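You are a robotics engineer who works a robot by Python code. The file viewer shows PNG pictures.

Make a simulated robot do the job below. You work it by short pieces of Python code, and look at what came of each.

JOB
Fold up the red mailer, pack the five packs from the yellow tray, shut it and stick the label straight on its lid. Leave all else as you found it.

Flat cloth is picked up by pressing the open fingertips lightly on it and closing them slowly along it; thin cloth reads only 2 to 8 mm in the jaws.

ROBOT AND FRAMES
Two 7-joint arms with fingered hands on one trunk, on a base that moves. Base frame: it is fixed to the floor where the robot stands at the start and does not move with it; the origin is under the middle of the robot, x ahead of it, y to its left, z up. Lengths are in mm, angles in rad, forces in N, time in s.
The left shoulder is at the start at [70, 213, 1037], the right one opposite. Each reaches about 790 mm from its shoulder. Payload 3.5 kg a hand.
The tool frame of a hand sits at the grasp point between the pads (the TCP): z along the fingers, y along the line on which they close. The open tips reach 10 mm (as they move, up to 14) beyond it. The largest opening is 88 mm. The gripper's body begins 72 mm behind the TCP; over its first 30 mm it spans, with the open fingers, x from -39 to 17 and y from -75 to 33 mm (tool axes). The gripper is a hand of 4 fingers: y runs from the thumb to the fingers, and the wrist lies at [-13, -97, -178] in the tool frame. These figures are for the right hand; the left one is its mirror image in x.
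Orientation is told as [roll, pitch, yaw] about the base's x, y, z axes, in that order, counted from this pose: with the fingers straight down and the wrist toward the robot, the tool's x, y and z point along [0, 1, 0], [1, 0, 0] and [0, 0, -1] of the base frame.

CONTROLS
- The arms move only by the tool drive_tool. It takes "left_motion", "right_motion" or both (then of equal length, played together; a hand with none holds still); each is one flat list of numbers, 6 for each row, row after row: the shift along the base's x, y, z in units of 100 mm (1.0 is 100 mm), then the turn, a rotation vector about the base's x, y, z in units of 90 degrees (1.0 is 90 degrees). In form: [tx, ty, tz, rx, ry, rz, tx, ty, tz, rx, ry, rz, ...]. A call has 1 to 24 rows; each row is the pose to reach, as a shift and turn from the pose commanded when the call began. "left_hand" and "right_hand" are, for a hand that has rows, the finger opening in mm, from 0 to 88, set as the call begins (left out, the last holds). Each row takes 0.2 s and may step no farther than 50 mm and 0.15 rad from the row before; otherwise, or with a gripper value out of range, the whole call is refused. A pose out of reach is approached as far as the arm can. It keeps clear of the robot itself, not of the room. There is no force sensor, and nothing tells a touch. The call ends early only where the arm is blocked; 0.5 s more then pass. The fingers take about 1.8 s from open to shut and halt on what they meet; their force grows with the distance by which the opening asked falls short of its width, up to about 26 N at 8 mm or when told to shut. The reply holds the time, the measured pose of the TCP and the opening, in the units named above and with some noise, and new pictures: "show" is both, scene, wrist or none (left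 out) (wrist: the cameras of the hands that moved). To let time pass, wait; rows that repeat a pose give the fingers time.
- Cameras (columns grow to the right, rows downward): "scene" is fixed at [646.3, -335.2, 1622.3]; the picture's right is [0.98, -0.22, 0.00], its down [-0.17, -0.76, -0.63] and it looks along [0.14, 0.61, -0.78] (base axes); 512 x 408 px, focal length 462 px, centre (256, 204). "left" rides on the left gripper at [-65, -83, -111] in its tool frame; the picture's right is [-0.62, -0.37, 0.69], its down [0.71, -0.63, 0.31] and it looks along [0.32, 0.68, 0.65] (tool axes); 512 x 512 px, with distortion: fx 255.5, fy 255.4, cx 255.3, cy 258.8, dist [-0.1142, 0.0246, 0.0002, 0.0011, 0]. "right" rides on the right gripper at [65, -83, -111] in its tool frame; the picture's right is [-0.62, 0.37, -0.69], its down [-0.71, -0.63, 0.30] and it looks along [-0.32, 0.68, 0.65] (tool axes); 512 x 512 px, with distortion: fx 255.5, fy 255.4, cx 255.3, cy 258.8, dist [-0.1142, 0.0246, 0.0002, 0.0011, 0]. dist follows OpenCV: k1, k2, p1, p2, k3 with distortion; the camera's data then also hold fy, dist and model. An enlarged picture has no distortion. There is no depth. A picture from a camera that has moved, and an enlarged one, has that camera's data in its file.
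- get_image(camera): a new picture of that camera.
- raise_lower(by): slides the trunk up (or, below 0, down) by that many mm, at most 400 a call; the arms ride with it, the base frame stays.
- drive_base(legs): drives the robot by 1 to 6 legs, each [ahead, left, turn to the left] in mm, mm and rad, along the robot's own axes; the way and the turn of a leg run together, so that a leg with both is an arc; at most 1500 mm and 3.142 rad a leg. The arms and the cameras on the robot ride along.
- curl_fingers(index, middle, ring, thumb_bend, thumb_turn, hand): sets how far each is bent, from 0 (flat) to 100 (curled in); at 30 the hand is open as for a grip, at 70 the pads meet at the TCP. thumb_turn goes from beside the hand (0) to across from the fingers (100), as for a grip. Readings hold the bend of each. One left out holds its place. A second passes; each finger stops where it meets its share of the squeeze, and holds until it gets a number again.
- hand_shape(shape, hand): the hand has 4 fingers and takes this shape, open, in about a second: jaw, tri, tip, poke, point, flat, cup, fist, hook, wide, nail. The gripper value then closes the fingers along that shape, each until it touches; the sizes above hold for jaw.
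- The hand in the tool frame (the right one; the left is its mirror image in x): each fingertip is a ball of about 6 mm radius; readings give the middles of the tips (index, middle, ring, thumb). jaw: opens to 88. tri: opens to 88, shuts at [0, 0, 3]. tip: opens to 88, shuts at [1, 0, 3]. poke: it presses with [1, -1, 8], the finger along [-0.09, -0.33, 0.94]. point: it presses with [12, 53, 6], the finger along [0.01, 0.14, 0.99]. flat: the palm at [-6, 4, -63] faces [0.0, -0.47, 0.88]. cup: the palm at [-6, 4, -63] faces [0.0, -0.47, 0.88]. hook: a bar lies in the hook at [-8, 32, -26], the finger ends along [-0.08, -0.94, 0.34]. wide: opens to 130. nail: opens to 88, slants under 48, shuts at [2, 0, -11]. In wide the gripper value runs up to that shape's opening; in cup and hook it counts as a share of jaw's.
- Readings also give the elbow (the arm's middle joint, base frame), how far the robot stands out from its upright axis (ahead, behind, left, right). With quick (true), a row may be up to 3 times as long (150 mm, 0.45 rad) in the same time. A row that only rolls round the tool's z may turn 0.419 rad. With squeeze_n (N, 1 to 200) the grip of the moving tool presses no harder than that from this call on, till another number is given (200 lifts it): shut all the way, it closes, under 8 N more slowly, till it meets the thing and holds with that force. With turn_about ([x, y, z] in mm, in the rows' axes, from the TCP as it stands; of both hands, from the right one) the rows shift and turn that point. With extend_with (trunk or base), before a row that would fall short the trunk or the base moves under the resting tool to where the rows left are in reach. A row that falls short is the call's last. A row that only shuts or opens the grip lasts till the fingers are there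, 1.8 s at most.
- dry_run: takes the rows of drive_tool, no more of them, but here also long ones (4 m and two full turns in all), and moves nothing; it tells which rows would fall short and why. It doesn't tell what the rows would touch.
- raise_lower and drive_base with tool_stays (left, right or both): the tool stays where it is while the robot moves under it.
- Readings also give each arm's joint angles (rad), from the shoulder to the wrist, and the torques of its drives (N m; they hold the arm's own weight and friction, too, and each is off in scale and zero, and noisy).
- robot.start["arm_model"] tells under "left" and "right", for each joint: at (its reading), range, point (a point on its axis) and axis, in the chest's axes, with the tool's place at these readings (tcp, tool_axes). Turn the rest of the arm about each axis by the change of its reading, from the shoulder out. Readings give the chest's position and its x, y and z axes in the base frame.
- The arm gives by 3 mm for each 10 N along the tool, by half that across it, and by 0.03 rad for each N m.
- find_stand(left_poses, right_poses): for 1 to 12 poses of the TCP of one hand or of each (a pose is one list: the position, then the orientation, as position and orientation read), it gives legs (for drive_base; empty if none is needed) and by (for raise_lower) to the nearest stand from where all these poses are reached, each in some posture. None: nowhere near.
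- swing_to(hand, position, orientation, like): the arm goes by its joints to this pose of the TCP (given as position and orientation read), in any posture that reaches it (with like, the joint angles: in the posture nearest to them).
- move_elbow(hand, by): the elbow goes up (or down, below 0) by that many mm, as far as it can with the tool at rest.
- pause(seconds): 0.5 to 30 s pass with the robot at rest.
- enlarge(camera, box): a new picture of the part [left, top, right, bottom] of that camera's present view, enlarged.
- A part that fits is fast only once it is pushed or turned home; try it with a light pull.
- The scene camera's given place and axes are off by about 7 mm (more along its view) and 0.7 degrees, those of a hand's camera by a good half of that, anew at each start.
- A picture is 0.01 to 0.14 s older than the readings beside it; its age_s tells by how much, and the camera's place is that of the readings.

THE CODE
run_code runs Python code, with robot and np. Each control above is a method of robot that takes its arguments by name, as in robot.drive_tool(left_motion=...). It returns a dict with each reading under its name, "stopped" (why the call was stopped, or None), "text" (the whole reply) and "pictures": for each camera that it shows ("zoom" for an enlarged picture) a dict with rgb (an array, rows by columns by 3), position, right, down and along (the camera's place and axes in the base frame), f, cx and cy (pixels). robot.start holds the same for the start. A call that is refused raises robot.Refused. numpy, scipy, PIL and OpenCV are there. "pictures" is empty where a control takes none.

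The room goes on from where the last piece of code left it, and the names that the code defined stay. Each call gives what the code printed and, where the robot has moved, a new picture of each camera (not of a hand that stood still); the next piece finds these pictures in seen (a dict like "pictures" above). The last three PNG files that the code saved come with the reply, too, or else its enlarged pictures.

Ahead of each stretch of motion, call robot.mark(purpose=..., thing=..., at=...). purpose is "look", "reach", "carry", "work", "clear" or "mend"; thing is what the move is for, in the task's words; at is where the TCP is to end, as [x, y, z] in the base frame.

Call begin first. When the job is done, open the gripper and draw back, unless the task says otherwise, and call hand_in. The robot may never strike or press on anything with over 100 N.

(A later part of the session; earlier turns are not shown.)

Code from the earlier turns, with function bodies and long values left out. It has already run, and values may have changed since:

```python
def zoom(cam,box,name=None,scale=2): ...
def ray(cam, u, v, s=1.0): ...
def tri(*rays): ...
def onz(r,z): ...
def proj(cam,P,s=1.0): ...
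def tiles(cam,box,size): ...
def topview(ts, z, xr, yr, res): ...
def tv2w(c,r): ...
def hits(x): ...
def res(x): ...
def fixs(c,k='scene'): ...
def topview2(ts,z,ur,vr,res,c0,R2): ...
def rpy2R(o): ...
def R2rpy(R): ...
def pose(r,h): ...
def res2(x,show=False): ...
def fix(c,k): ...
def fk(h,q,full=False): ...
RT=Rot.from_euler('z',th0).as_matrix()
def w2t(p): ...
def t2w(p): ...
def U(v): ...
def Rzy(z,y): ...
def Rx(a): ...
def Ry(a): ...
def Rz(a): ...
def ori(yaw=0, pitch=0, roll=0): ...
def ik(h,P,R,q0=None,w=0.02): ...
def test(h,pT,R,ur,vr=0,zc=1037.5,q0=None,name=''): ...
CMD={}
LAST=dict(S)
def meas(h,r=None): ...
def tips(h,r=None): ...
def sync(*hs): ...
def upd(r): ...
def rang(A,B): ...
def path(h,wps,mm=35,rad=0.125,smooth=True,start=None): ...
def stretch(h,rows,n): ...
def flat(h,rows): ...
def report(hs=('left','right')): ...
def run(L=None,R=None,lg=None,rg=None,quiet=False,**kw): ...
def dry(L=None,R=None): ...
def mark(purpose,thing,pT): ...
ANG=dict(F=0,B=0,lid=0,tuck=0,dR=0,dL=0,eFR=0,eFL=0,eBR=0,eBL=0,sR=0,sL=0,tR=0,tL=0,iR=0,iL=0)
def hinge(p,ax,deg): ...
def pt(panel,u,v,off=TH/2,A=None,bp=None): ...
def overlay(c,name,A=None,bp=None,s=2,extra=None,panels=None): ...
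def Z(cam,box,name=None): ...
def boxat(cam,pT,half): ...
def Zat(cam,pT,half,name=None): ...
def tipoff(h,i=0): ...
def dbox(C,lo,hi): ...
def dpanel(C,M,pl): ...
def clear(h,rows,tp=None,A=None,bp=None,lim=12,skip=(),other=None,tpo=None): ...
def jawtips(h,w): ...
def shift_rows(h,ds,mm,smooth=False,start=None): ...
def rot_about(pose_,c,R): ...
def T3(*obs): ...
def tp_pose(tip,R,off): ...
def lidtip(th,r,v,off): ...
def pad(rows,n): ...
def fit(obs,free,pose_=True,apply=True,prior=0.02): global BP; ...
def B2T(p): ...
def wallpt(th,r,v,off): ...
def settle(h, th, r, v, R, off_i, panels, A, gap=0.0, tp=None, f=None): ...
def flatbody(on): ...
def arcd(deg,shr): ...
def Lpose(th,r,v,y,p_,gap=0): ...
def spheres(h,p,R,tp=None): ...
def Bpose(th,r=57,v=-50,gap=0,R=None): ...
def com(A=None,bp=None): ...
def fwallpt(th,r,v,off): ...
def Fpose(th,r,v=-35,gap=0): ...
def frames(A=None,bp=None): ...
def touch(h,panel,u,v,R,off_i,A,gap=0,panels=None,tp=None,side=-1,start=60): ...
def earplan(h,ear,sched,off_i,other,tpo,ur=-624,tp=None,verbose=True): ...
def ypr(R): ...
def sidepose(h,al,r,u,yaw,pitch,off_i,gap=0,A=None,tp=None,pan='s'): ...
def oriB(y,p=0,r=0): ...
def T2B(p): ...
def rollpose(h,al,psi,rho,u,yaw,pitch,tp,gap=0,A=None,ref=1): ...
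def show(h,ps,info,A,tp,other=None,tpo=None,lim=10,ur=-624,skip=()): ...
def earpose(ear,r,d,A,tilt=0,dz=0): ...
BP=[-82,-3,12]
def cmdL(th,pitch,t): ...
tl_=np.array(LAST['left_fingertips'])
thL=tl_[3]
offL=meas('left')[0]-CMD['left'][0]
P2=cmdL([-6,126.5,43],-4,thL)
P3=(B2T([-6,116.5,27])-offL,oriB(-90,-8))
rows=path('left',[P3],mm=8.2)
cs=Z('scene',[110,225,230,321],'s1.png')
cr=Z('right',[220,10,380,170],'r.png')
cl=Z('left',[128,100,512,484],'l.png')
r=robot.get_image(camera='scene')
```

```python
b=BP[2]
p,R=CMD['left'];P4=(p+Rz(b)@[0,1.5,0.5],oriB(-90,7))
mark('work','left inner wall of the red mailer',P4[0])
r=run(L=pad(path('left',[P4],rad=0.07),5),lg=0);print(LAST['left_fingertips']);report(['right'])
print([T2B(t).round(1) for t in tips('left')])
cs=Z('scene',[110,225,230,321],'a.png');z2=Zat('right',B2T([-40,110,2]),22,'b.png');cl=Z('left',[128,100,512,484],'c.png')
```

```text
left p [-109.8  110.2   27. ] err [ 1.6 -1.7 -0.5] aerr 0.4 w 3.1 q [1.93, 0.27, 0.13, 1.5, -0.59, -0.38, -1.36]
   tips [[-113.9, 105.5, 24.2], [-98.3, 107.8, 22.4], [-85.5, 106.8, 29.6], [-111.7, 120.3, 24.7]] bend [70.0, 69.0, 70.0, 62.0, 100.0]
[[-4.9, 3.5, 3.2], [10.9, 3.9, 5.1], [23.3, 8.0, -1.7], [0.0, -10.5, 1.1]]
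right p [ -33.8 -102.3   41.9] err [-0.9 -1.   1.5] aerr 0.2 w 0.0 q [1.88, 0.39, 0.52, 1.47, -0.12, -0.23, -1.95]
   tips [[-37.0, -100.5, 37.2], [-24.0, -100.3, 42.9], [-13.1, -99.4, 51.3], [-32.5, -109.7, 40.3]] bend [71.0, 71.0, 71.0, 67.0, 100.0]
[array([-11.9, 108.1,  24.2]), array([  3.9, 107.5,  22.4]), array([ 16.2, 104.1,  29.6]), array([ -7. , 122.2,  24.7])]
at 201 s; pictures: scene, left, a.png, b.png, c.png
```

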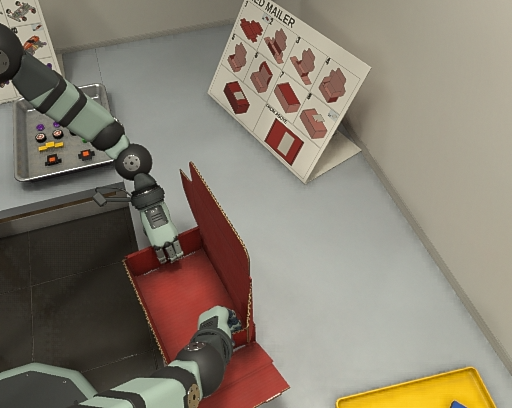

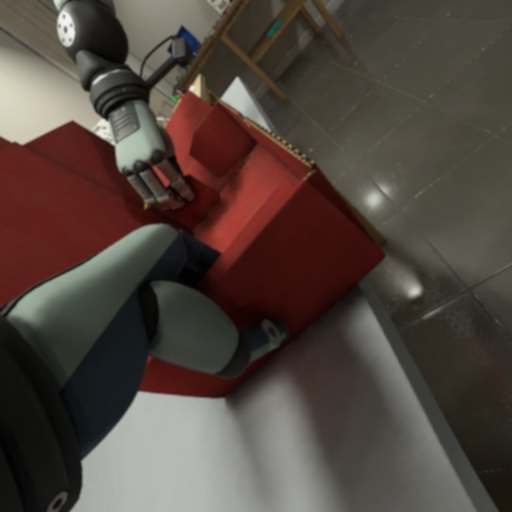

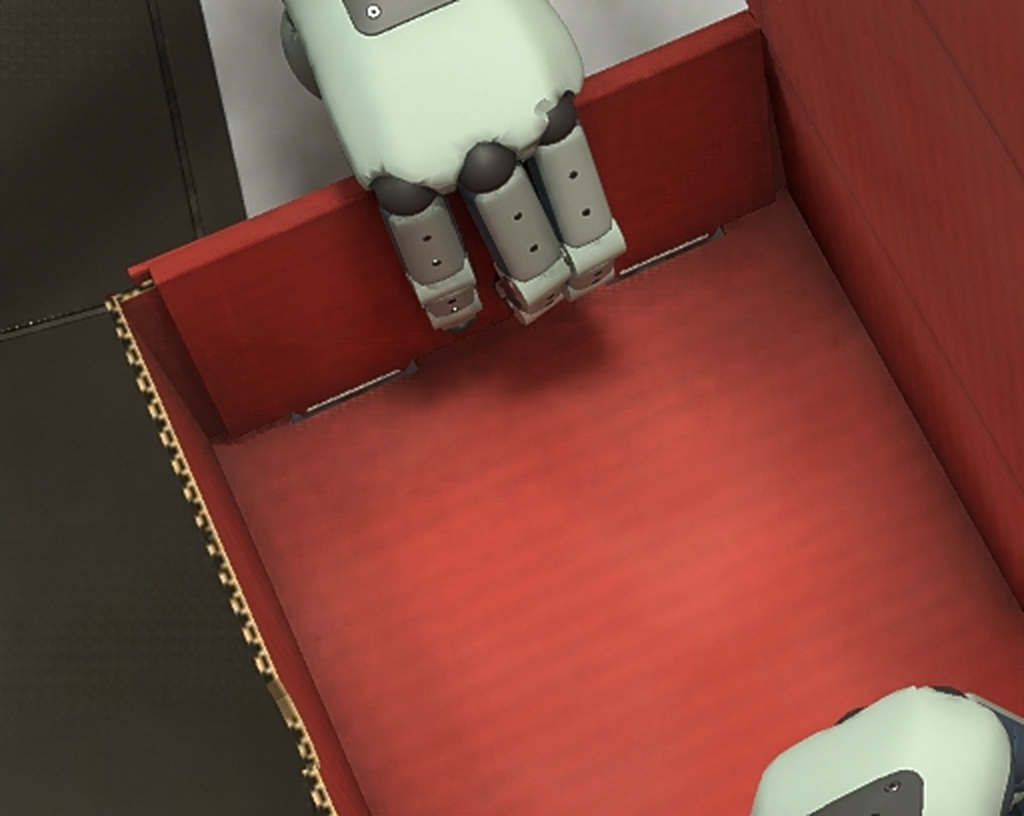

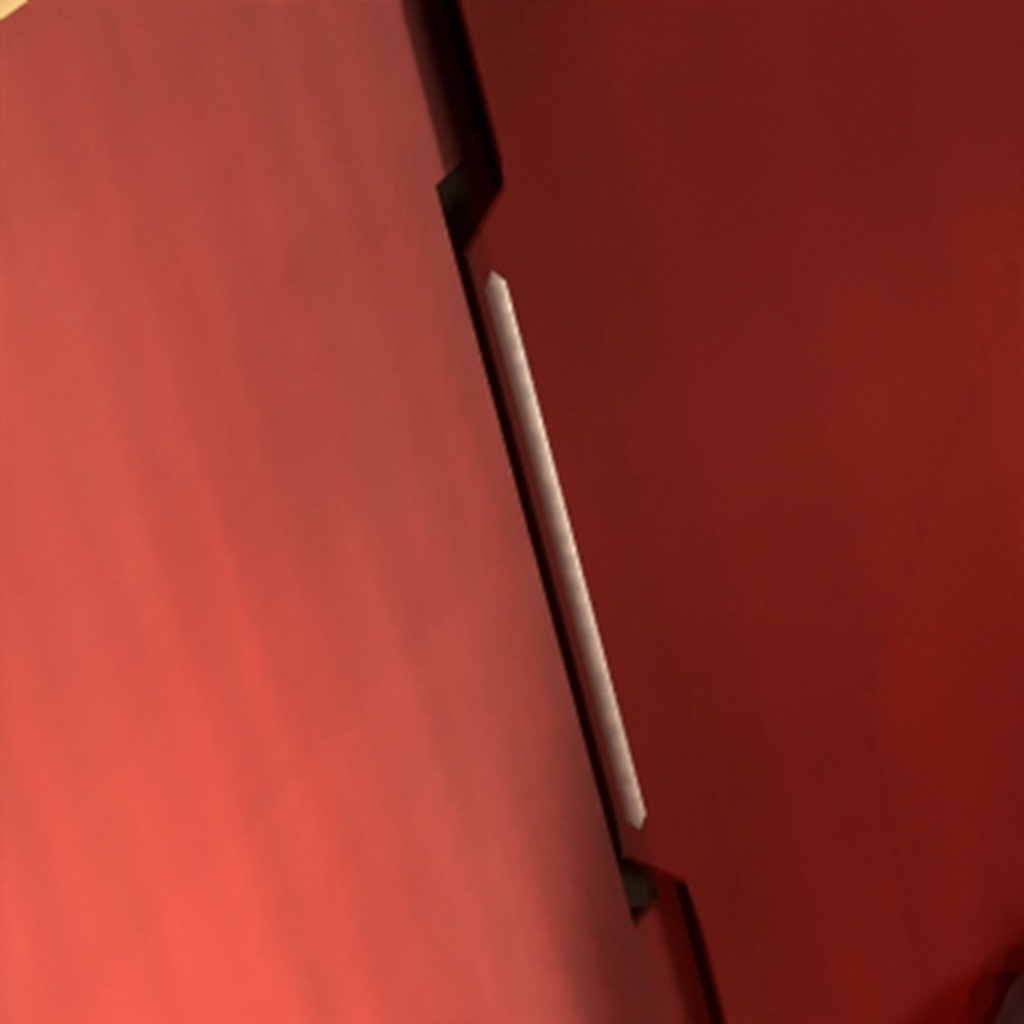

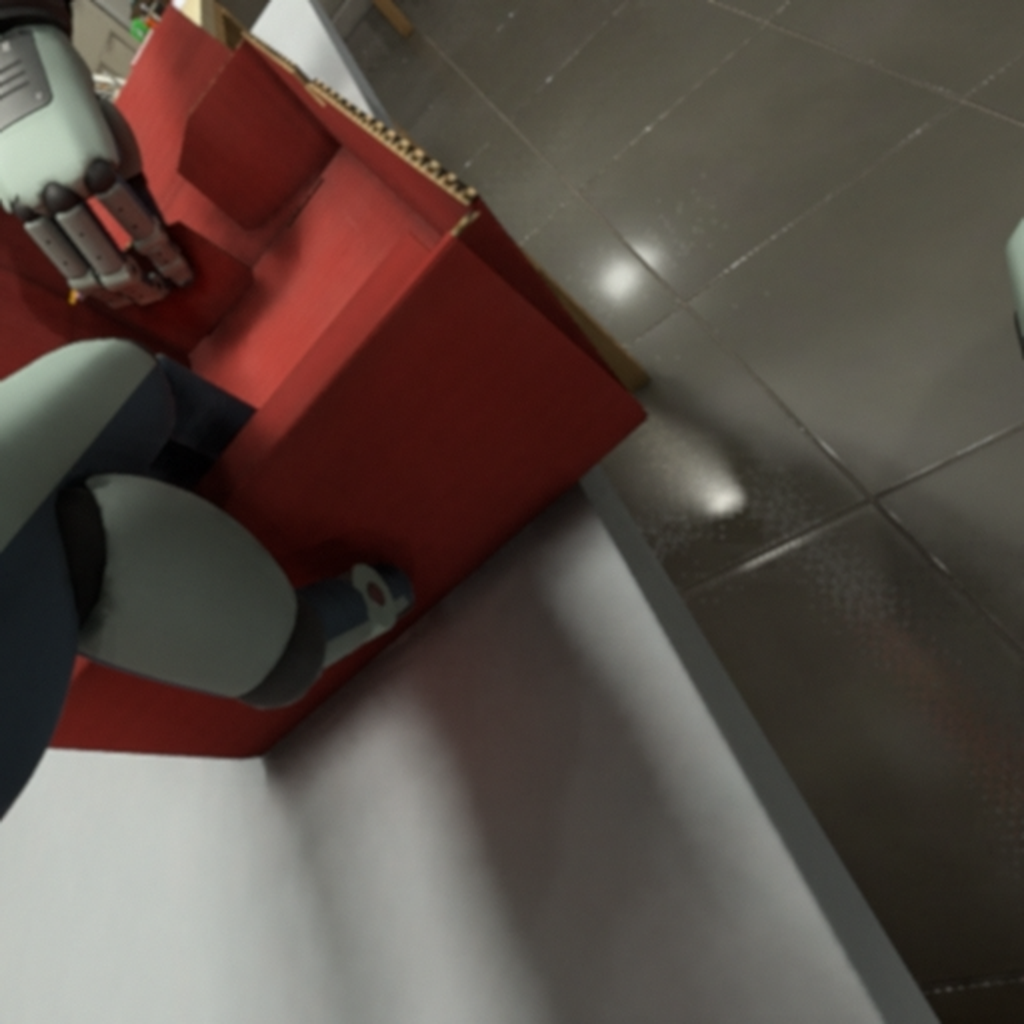

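```python
p,R=CMD['left'];P5=(p+Rz(b)@[0,0.5,-10],oriB(-90,-4))
mark('work','left inner wall of the red mailer',P5[0])
r=run(L=path('left',[P5],mm=3,rad=0.07));print(LAST['left_fingertips'],r['text'][-300:]);report(['right'])
cs=Z('scene',[110,225,230,321],'a.png');z2=Zat('right',B2T([-40,110,2]),22,'b.png');cr=Z('right',[220,0,412,192],'c.png')
```

```text
left p [-106.1  110.5   26.1] err [ 5.3 -1.9  8.6] aerr 0.6 w 4.0 q [1.98, 0.14, 0.11, 1.5, -0.46, -0.37, -1.29]
   tips [[-109.9, 106.7, 23.1], [-98.5, 108.1, 22.4], [-82.1, 108.3, 27.7], [-108.3, 121.8, 26.2]] bend [71.0, 71.0, 71.0, 61.0, 100.0]
[[-4.4, 3.2, 2.8], [7.1, 4.0, 3.5], [23.3, 6.4, -1.8], [-0.1, -11.5, 0.6]] a turn about the tool's z of: [2.967, -2.793]
trunk travel left (down, up): [-696.0, 144.0]
robot x, y, heading: [74.4, 17.1, 0.112]
stands out: [621.0, 265.0, 304.0, 386.0]
chest position: [75.1, 20.5, 1134.6]
chest axes: [[0.9937, 0.1118, -0.0011], [-0.1118, 0.9937, 0.0001], [0.0011, 0.0001, 1.0]]
right p [ -33.9 -102.6   41.9] err [-1.  -1.3  1.5] aerr 0.1 w 0.0 q [1.87, 0.39, 0.52, 1.46, -0.13, -0.23, -1.95]
   tips [[-37.1, -100.8, 37.2], [-24.1, -100.6, 42.9], [-13.3, -99.6, 51.3], [-32.7, -110.0, 40.3]] bend [71.0, 71.0, 71.0, 67.0, 100.0]
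at 203 s; pictures: scene, left, a.png, b.png, c.png
```

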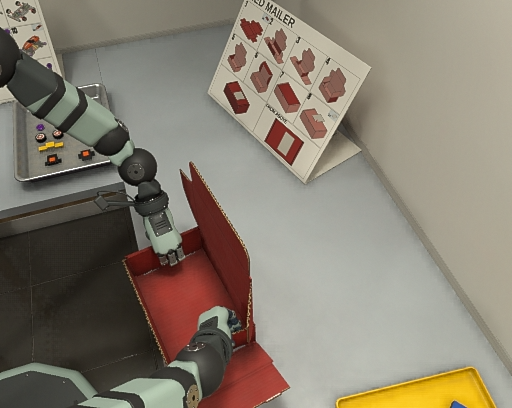

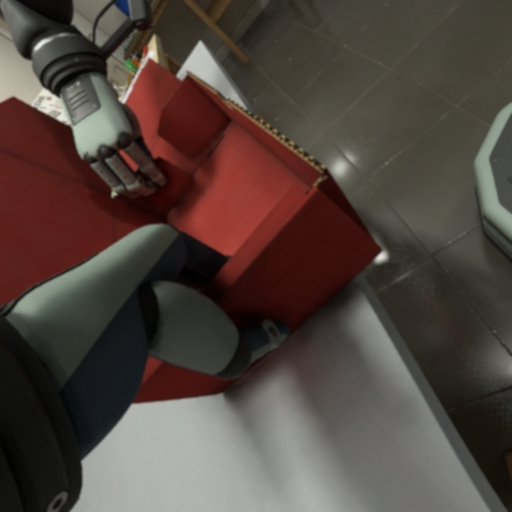

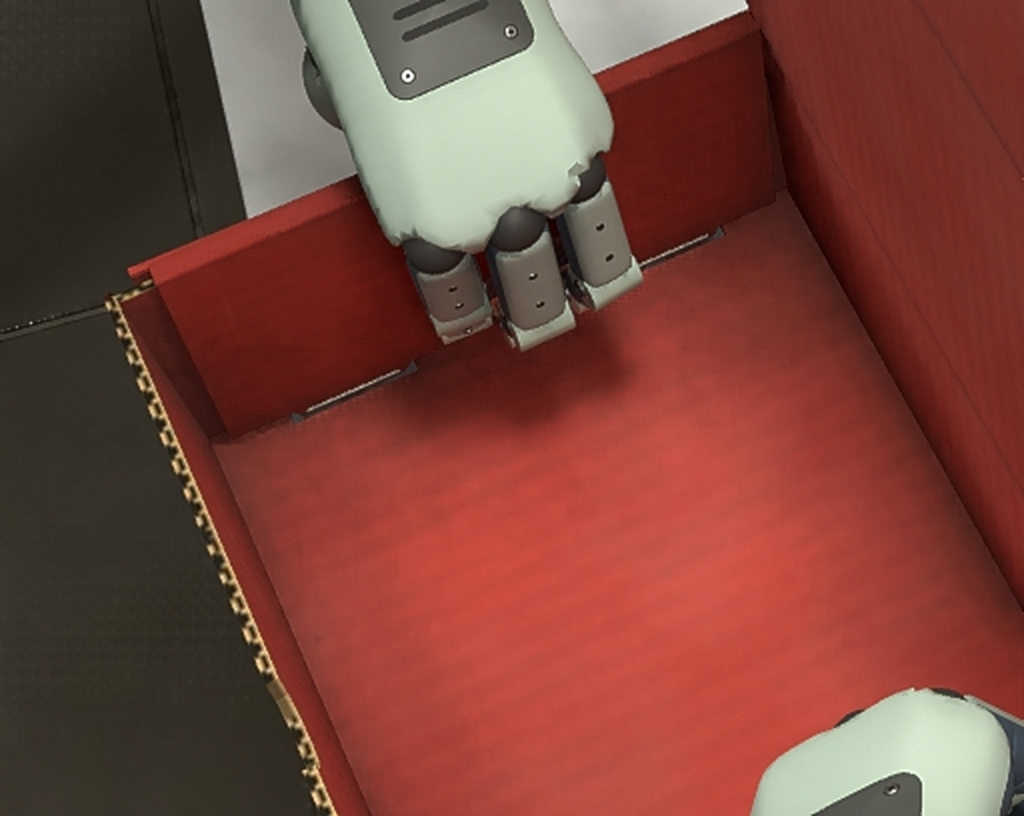

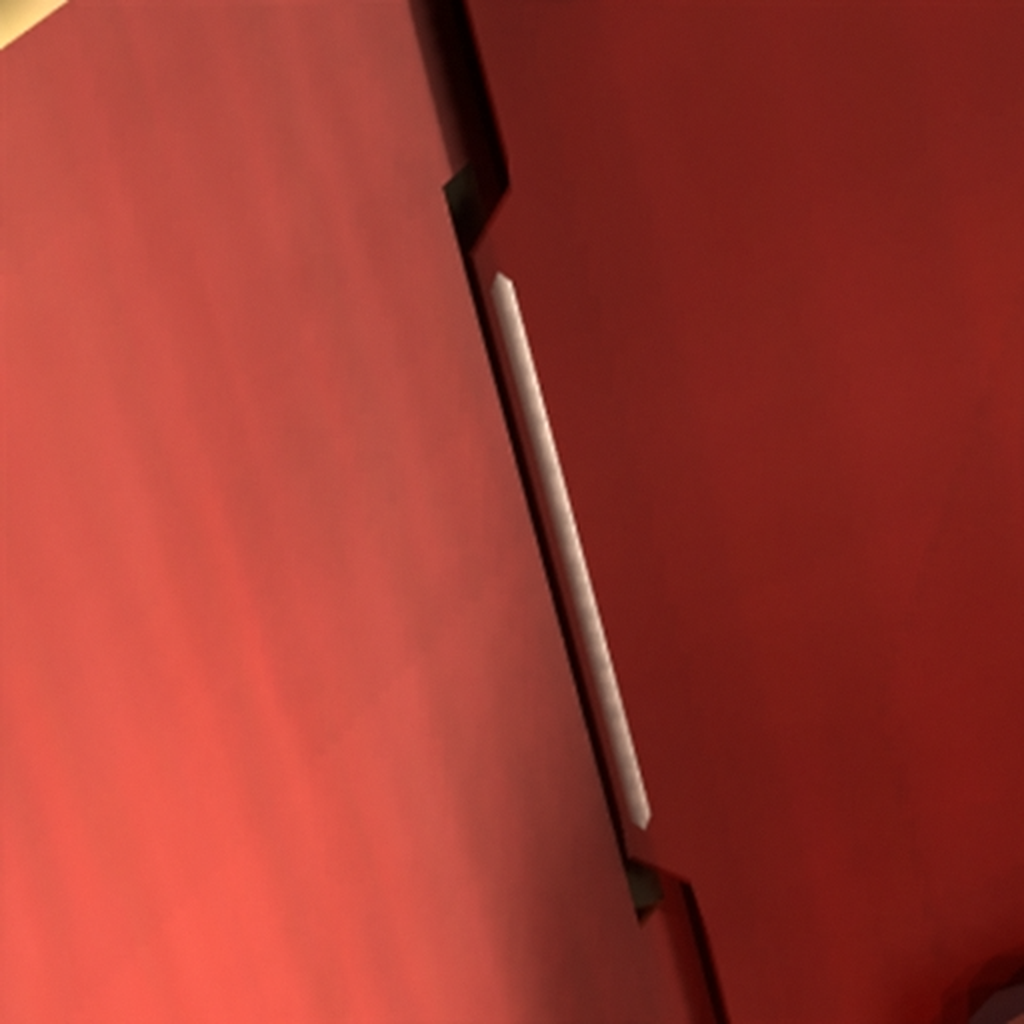

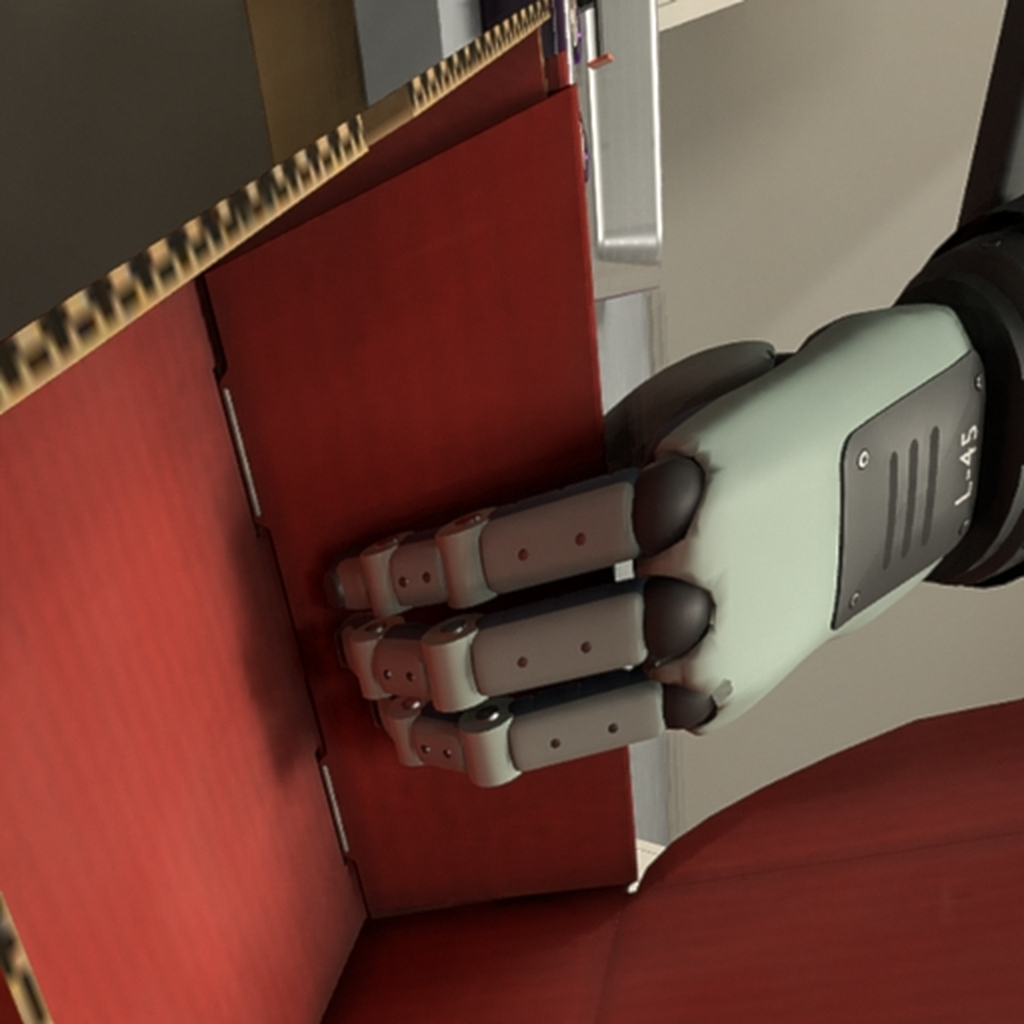

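```python
cl=Z('left',[128,100,512,484],'l.png')
ANG.update(F=83,sL=90,tL=60,iL=120)
fit([(cs,('iL',70.8,271.6),(778,194),-1.1),(cs,('iL',-70.8,271.6),(228,438),-1.1),(cs,('sL',-77.7,194),(128,270),-1.1),(cs,('F',-149.5,118.3),(109,299)),(cs,('iL',-73.2,200.4),(156,282),-1.1),(cs,('base',-40.5,114.2),(356,393),1.1),(cs,('base',76.5,116.2),(788,188),1.1),
 (cr,('iL',-70.8,271.6),(205,274),-1.1),(cr,('iL',70.8,271.6),(368,914),-1.1),(cr,('iL',-73.2,200.4),(572,88),-1.1),(cr,('iL',73.2,200.4),(633,885),-1.1),(cr,('F',-149.5,118.3),(548,8))],['sL','tL','iL','F'],prior=0.02)
print('tab tip',T2B(pt('iL',0,274.6,0)),'B',T2B(pt('iL',0,200.4,0)))
def onB(c,uv,ax,val):
    o,d=ray(c,*uv,2);o=T2B(w2t(o));d=Rz(BP[2]).T@RT.T@d;return o+d*(val-o[ax])/d[ax]
s1=onB(z2,(443,187),2,2.2);s2=onB(z2,(640,922),2,2.2);print('slot near rim',s1.round(1),s2.round(1))
for dv in (1,1.6,2.2):
  print(dv,[onB(z2,uv,1,s1[1]+dv).round(1).tolist() for uv in [(509,185),(470,247),(500,272),(625,856),(692,882)]])
```

```text
iL 70.8 271.6 1.1;   iL -70.8 271.6 1.1;   sL -77.7 194 0.4;   F -149.5 118.3 0.5;   iL -73.2 200.4 0.7;   base -40.5 114.2 0.6;   base 76.5 116.2 1.7;   iL -70.8 271.6 0.2;   iL 70.8 271.6 1.4;   iL -73.2 200.4 0.2;   iL 73.2 200.4 1.5;   F -149.5 118.3 0.3;
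pose [-81.6  -0.5   9.7] {'sL': 89.7, 'tL': 67.5, 'iL': 112.7, 'F': 84.1}
tab tip [  0.  114.9   2.7] B [  0.  115.1  76.9]
slot near rim [-56.2 113.1   2.2] [-24.4 113.4   2.2]
1 [[-55.2, 114.1, 5.1], [-53.5, 114.1, 2.3], [-52.1, 114.1, 3.5], [-27.2, 114.1, 2.0], [-25.2, 114.1, 5.2]]
1.6 [[-55.1, 114.7, 4.8], [-53.4, 114.7, 2.1], [-52.1, 114.7, 3.3], [-27.1, 114.7, 1.8], [-25.1, 114.7, 5.0]]
2.2 [[-55.0, 115.3, 4.6], [-53.3, 115.3, 1.9], [-52.0, 115.3, 3.0], [-27.0, 115.3, 1.5], [-24.9, 115.3, 4.8]]
at 203 s; pictures: l.png
```

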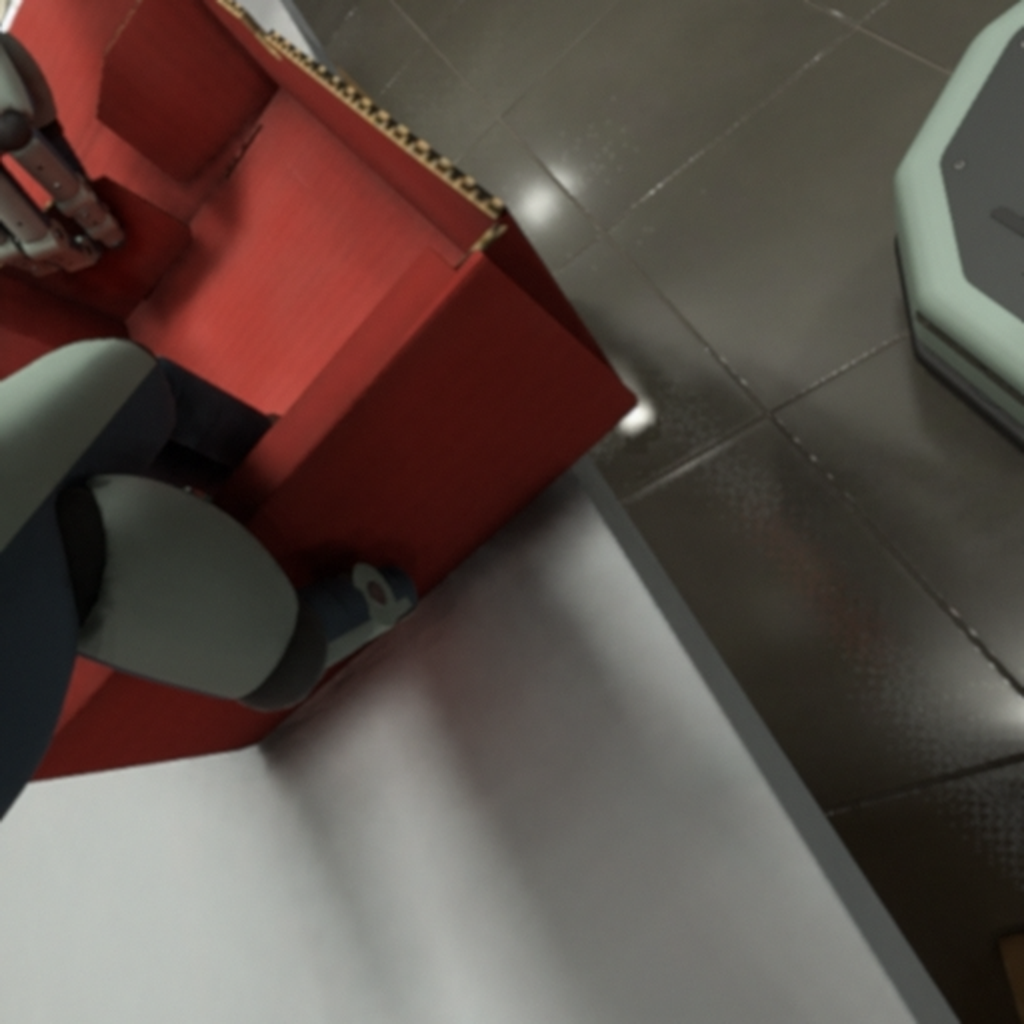

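```python
b=BP[2];ANG.update(eFR=85,eBR=87,B=88)
GF=earpose('eFR',44,44,{});pR,RR=CMD['right'];print(T2B(pR),T2B(GF[0]))
j34=jawtips('right',34)
hop=path('right',[(B2T([18,-116,50]),oriB(82,0,-20)),(B2T([-10,-121,53]),oriB(84,0,-12)),GF],mm=14,rad=0.1)
clear('right',hop,tp=j34,lim=14);print(len(hop))
mark('reach','front right ear, to stand the front wall up',GF[0])
run(R=[CMD['right']]+hop,rg=34)
cr=Z('right',[64,64,448,448]);overlay(cr,'b.png');cs=Z('scene',[90,210,290,369],'a.png')
```

```text
[  30.9 -107.5   40.4] [ -37.4 -121.1   49.4]
right 6 rows; near: {'eBR': (9.7, 't1', 0), 'eFR': (13.7, 't1', 2)}
6
right p [ -95.8 -127.5   50.2] err [ 2.2 -1.3  0.8] aerr 0.1 w 34.4 q [1.94, 0.43, 0.48, 1.46, -0.07, -0.61, -1.84]
   tips [[-102.1, -105.3, 46.8], [-87.2, -103.5, 47.3], [-74.7, -102.4, 52.9], [-93.7, -151.0, 48.0]] bend [55.0, 55.0, 55.0, 55.0, 100.0]
at 207 s; pictures: scene, right, b.png, a.png
```

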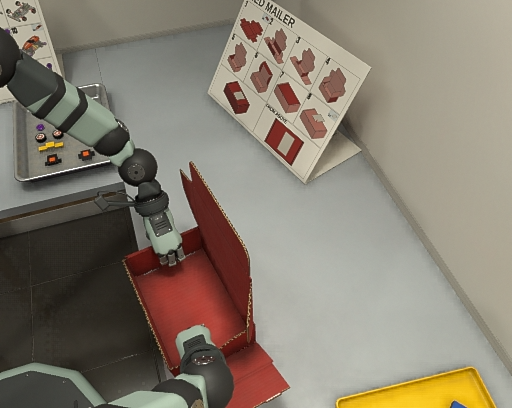

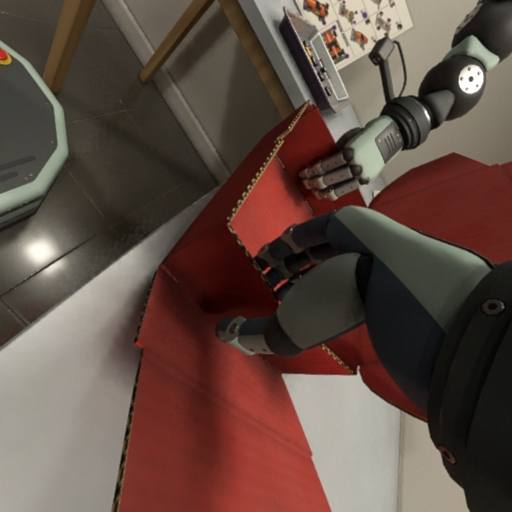

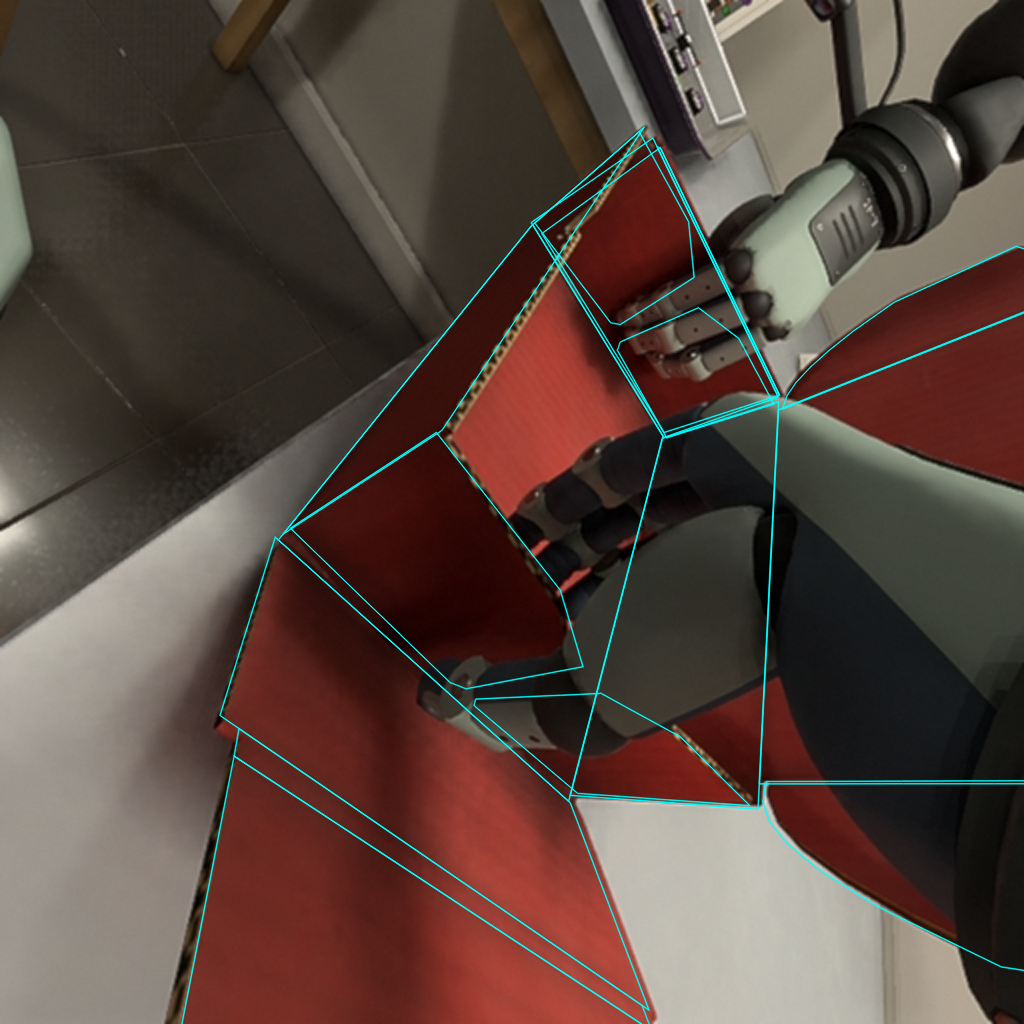

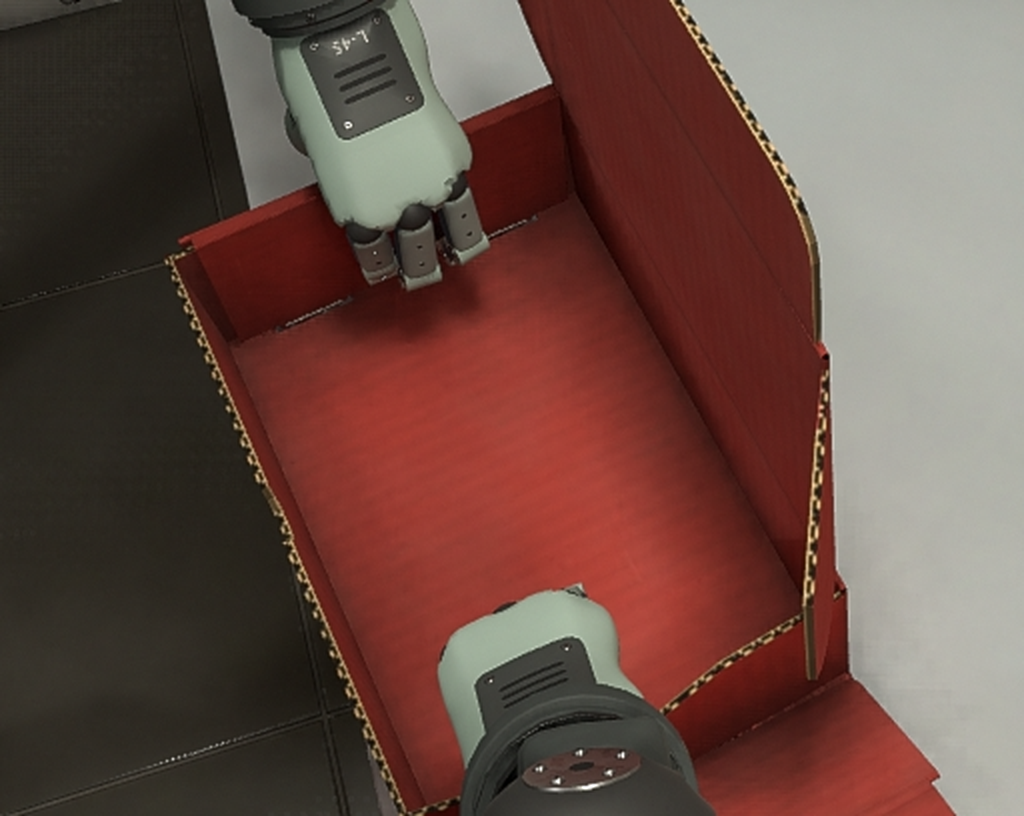

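```python
run(R=[GF,GF],rg=0,quiet=True)
g=earpose('eFR',44,44,{'F':90,'eFR':92},dz=-4)
mark('work','front wall of the red mailer',g[0])
run(R=path('right',[g],mm=3.5));report(['left'])
cs=Z('scene',[110,225,230,321],'a.png');z2=Zat('right',B2T([-40,110,2]),22,'b.png');cl=Z('left',[128,100,512,484],'c.png')
```

```text
right p [ -92.9 -120.8   44.2] err [ 1.1 -0.7  3.1] aerr 0.4 w 0.2 q [1.85, 0.34, 0.49, 1.25, -0.08, -0.85, -1.84]
   tips [[-97.6, -119.9, 41.5], [-83.8, -115.5, 43.3], [-69.7, -114.8, 44.4], [-91.7, -128.1, 41.8]] bend [70.0, 72.0, 71.0, 69.0, 100.0]
left p [-106.   110.5   26. ] err [ 5.4 -1.9  8.5] aerr 0.5 w 4.0 q [1.98, 0.14, 0.11, 1.5, -0.46, -0.37, -1.29]
   tips [[-109.8, 106.7, 23.0], [-98.4, 108.1, 22.3], [-82.0, 108.3, 27.6], [-108.3, 121.8, 26.2]] bend [71.0, 71.0, 71.0, 61.0, 100.0]
at 210 s; pictures: scene, right, a.png, b.png, c.png
```

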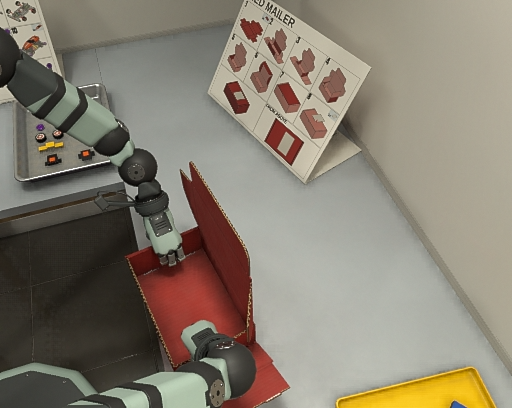

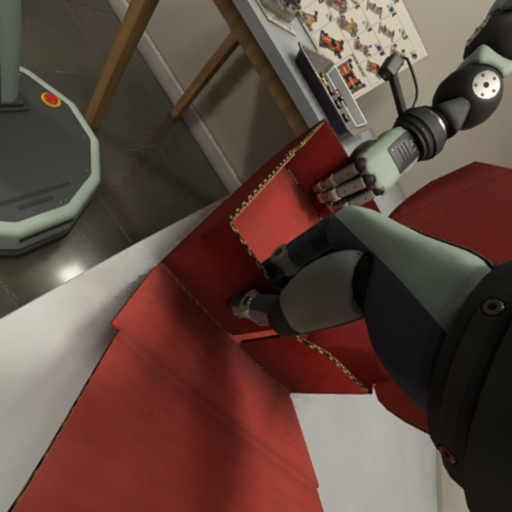

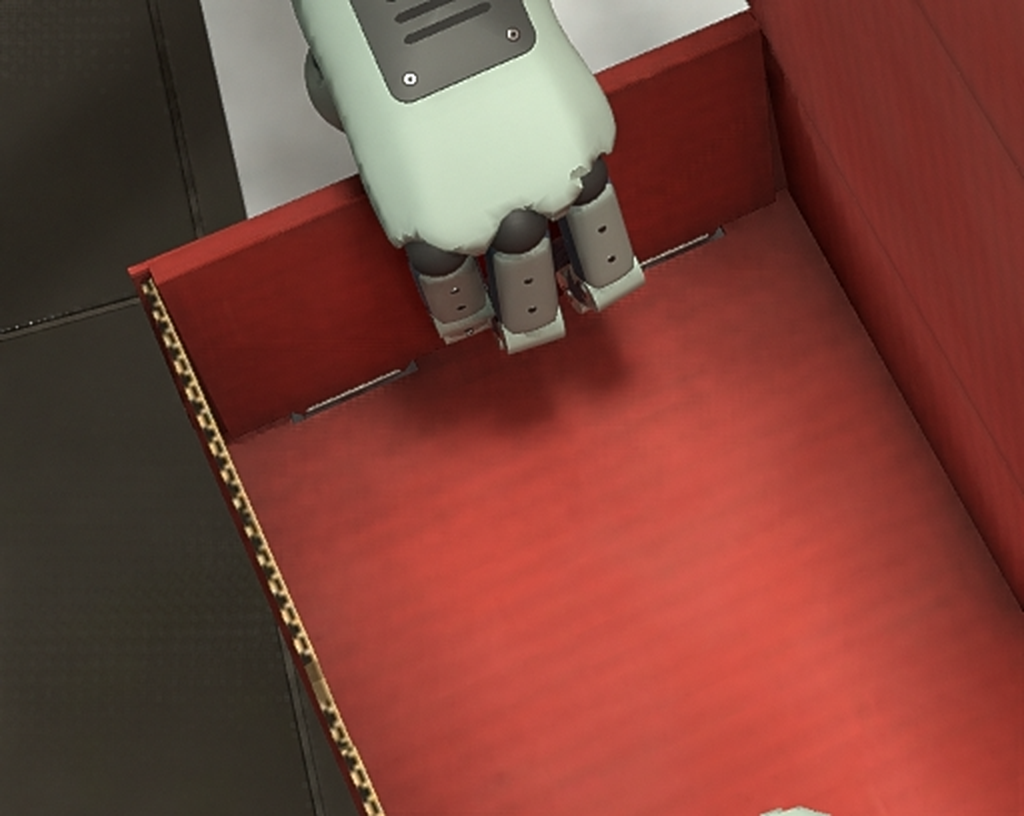

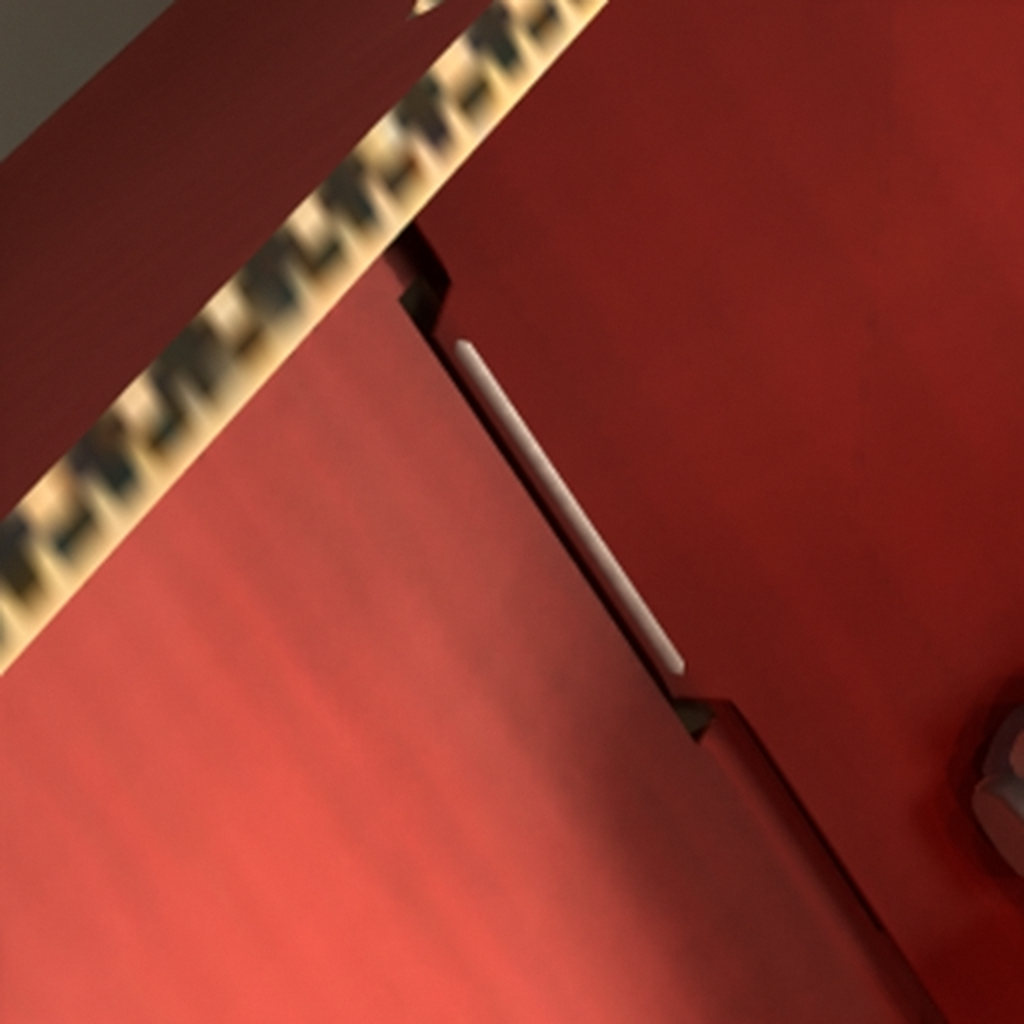

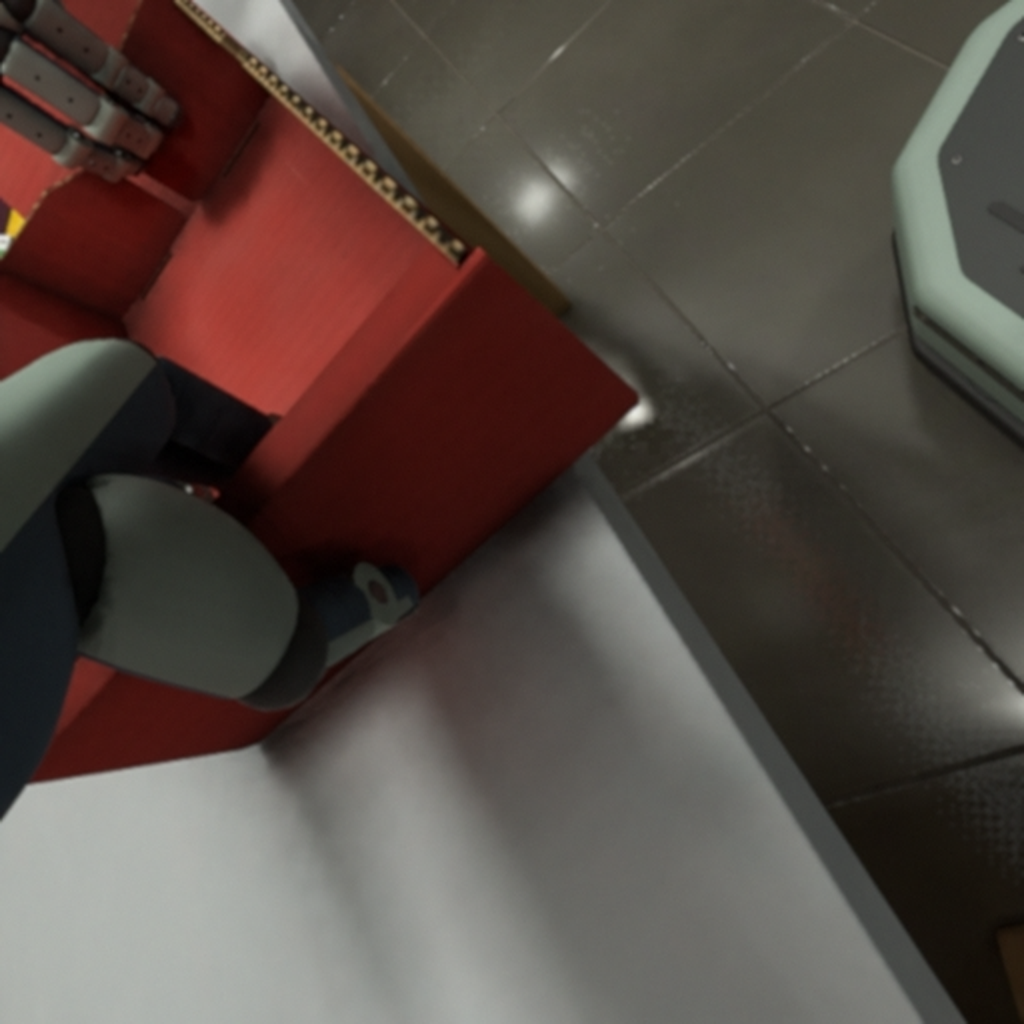

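```python
ANG.update(F=91,eFR=92)
p,R=CMD['left'];P6=(p+[0,0,-7],oriB(-90,-8))
mark('work','left inner wall of the red mailer',P6[0])
r=run(L=pad(path('left',[P6],mm=2.5),4),lg=0,squeeze_n=15);print(LAST['left_fingertips'],LAST['left_joint torques']);report(['right'])
cs=Z('scene',[110,225,230,321],'a.png');z2=Zat('right',B2T([-40,110,2]),22,'b.png');cr=Z('right',[280,100,420,240],'c.png')
```

```text
left p [-106.6  107.7   20.5] err [ 4.9 -4.6 10. ] aerr 0.7 w 4.0 q [1.98, 0.08, 0.1, 1.48, -0.42, -0.39, -1.27]
   tips [[-110.9, 105.8, 19.3], [-97.8, 108.7, 18.6], [-83.0, 105.7, 21.1], [-109.3, 124.0, 20.7]] bend [72.0, 72.0, 71.0, 60.0, 100.0]
[[-4.6, 1.3, 1.0], [8.8, 0.7, 1.9], [22.9, 5.7, -1.2], [-0.1, -16.4, 2.0]] [7.3, -0.24, -2.95, -0.31, 2.39, 0.15, -0.15]
right p [ -93.2 -120.7   44.3] err [ 0.8 -0.6  3.2] aerr 0.2 w 0.2 q [1.84, 0.33, 0.49, 1.24, -0.08, -0.86, -1.84]
   tips [[-97.9, -119.7, 41.6], [-84.7, -116.9, 42.3], [-70.8, -114.9, 43.4], [-92.0, -128.0, 41.9]] bend [70.0, 71.0, 71.0, 69.0, 100.0]
at 211 s; pictures: scene, left, a.png, b.png, c.png
```

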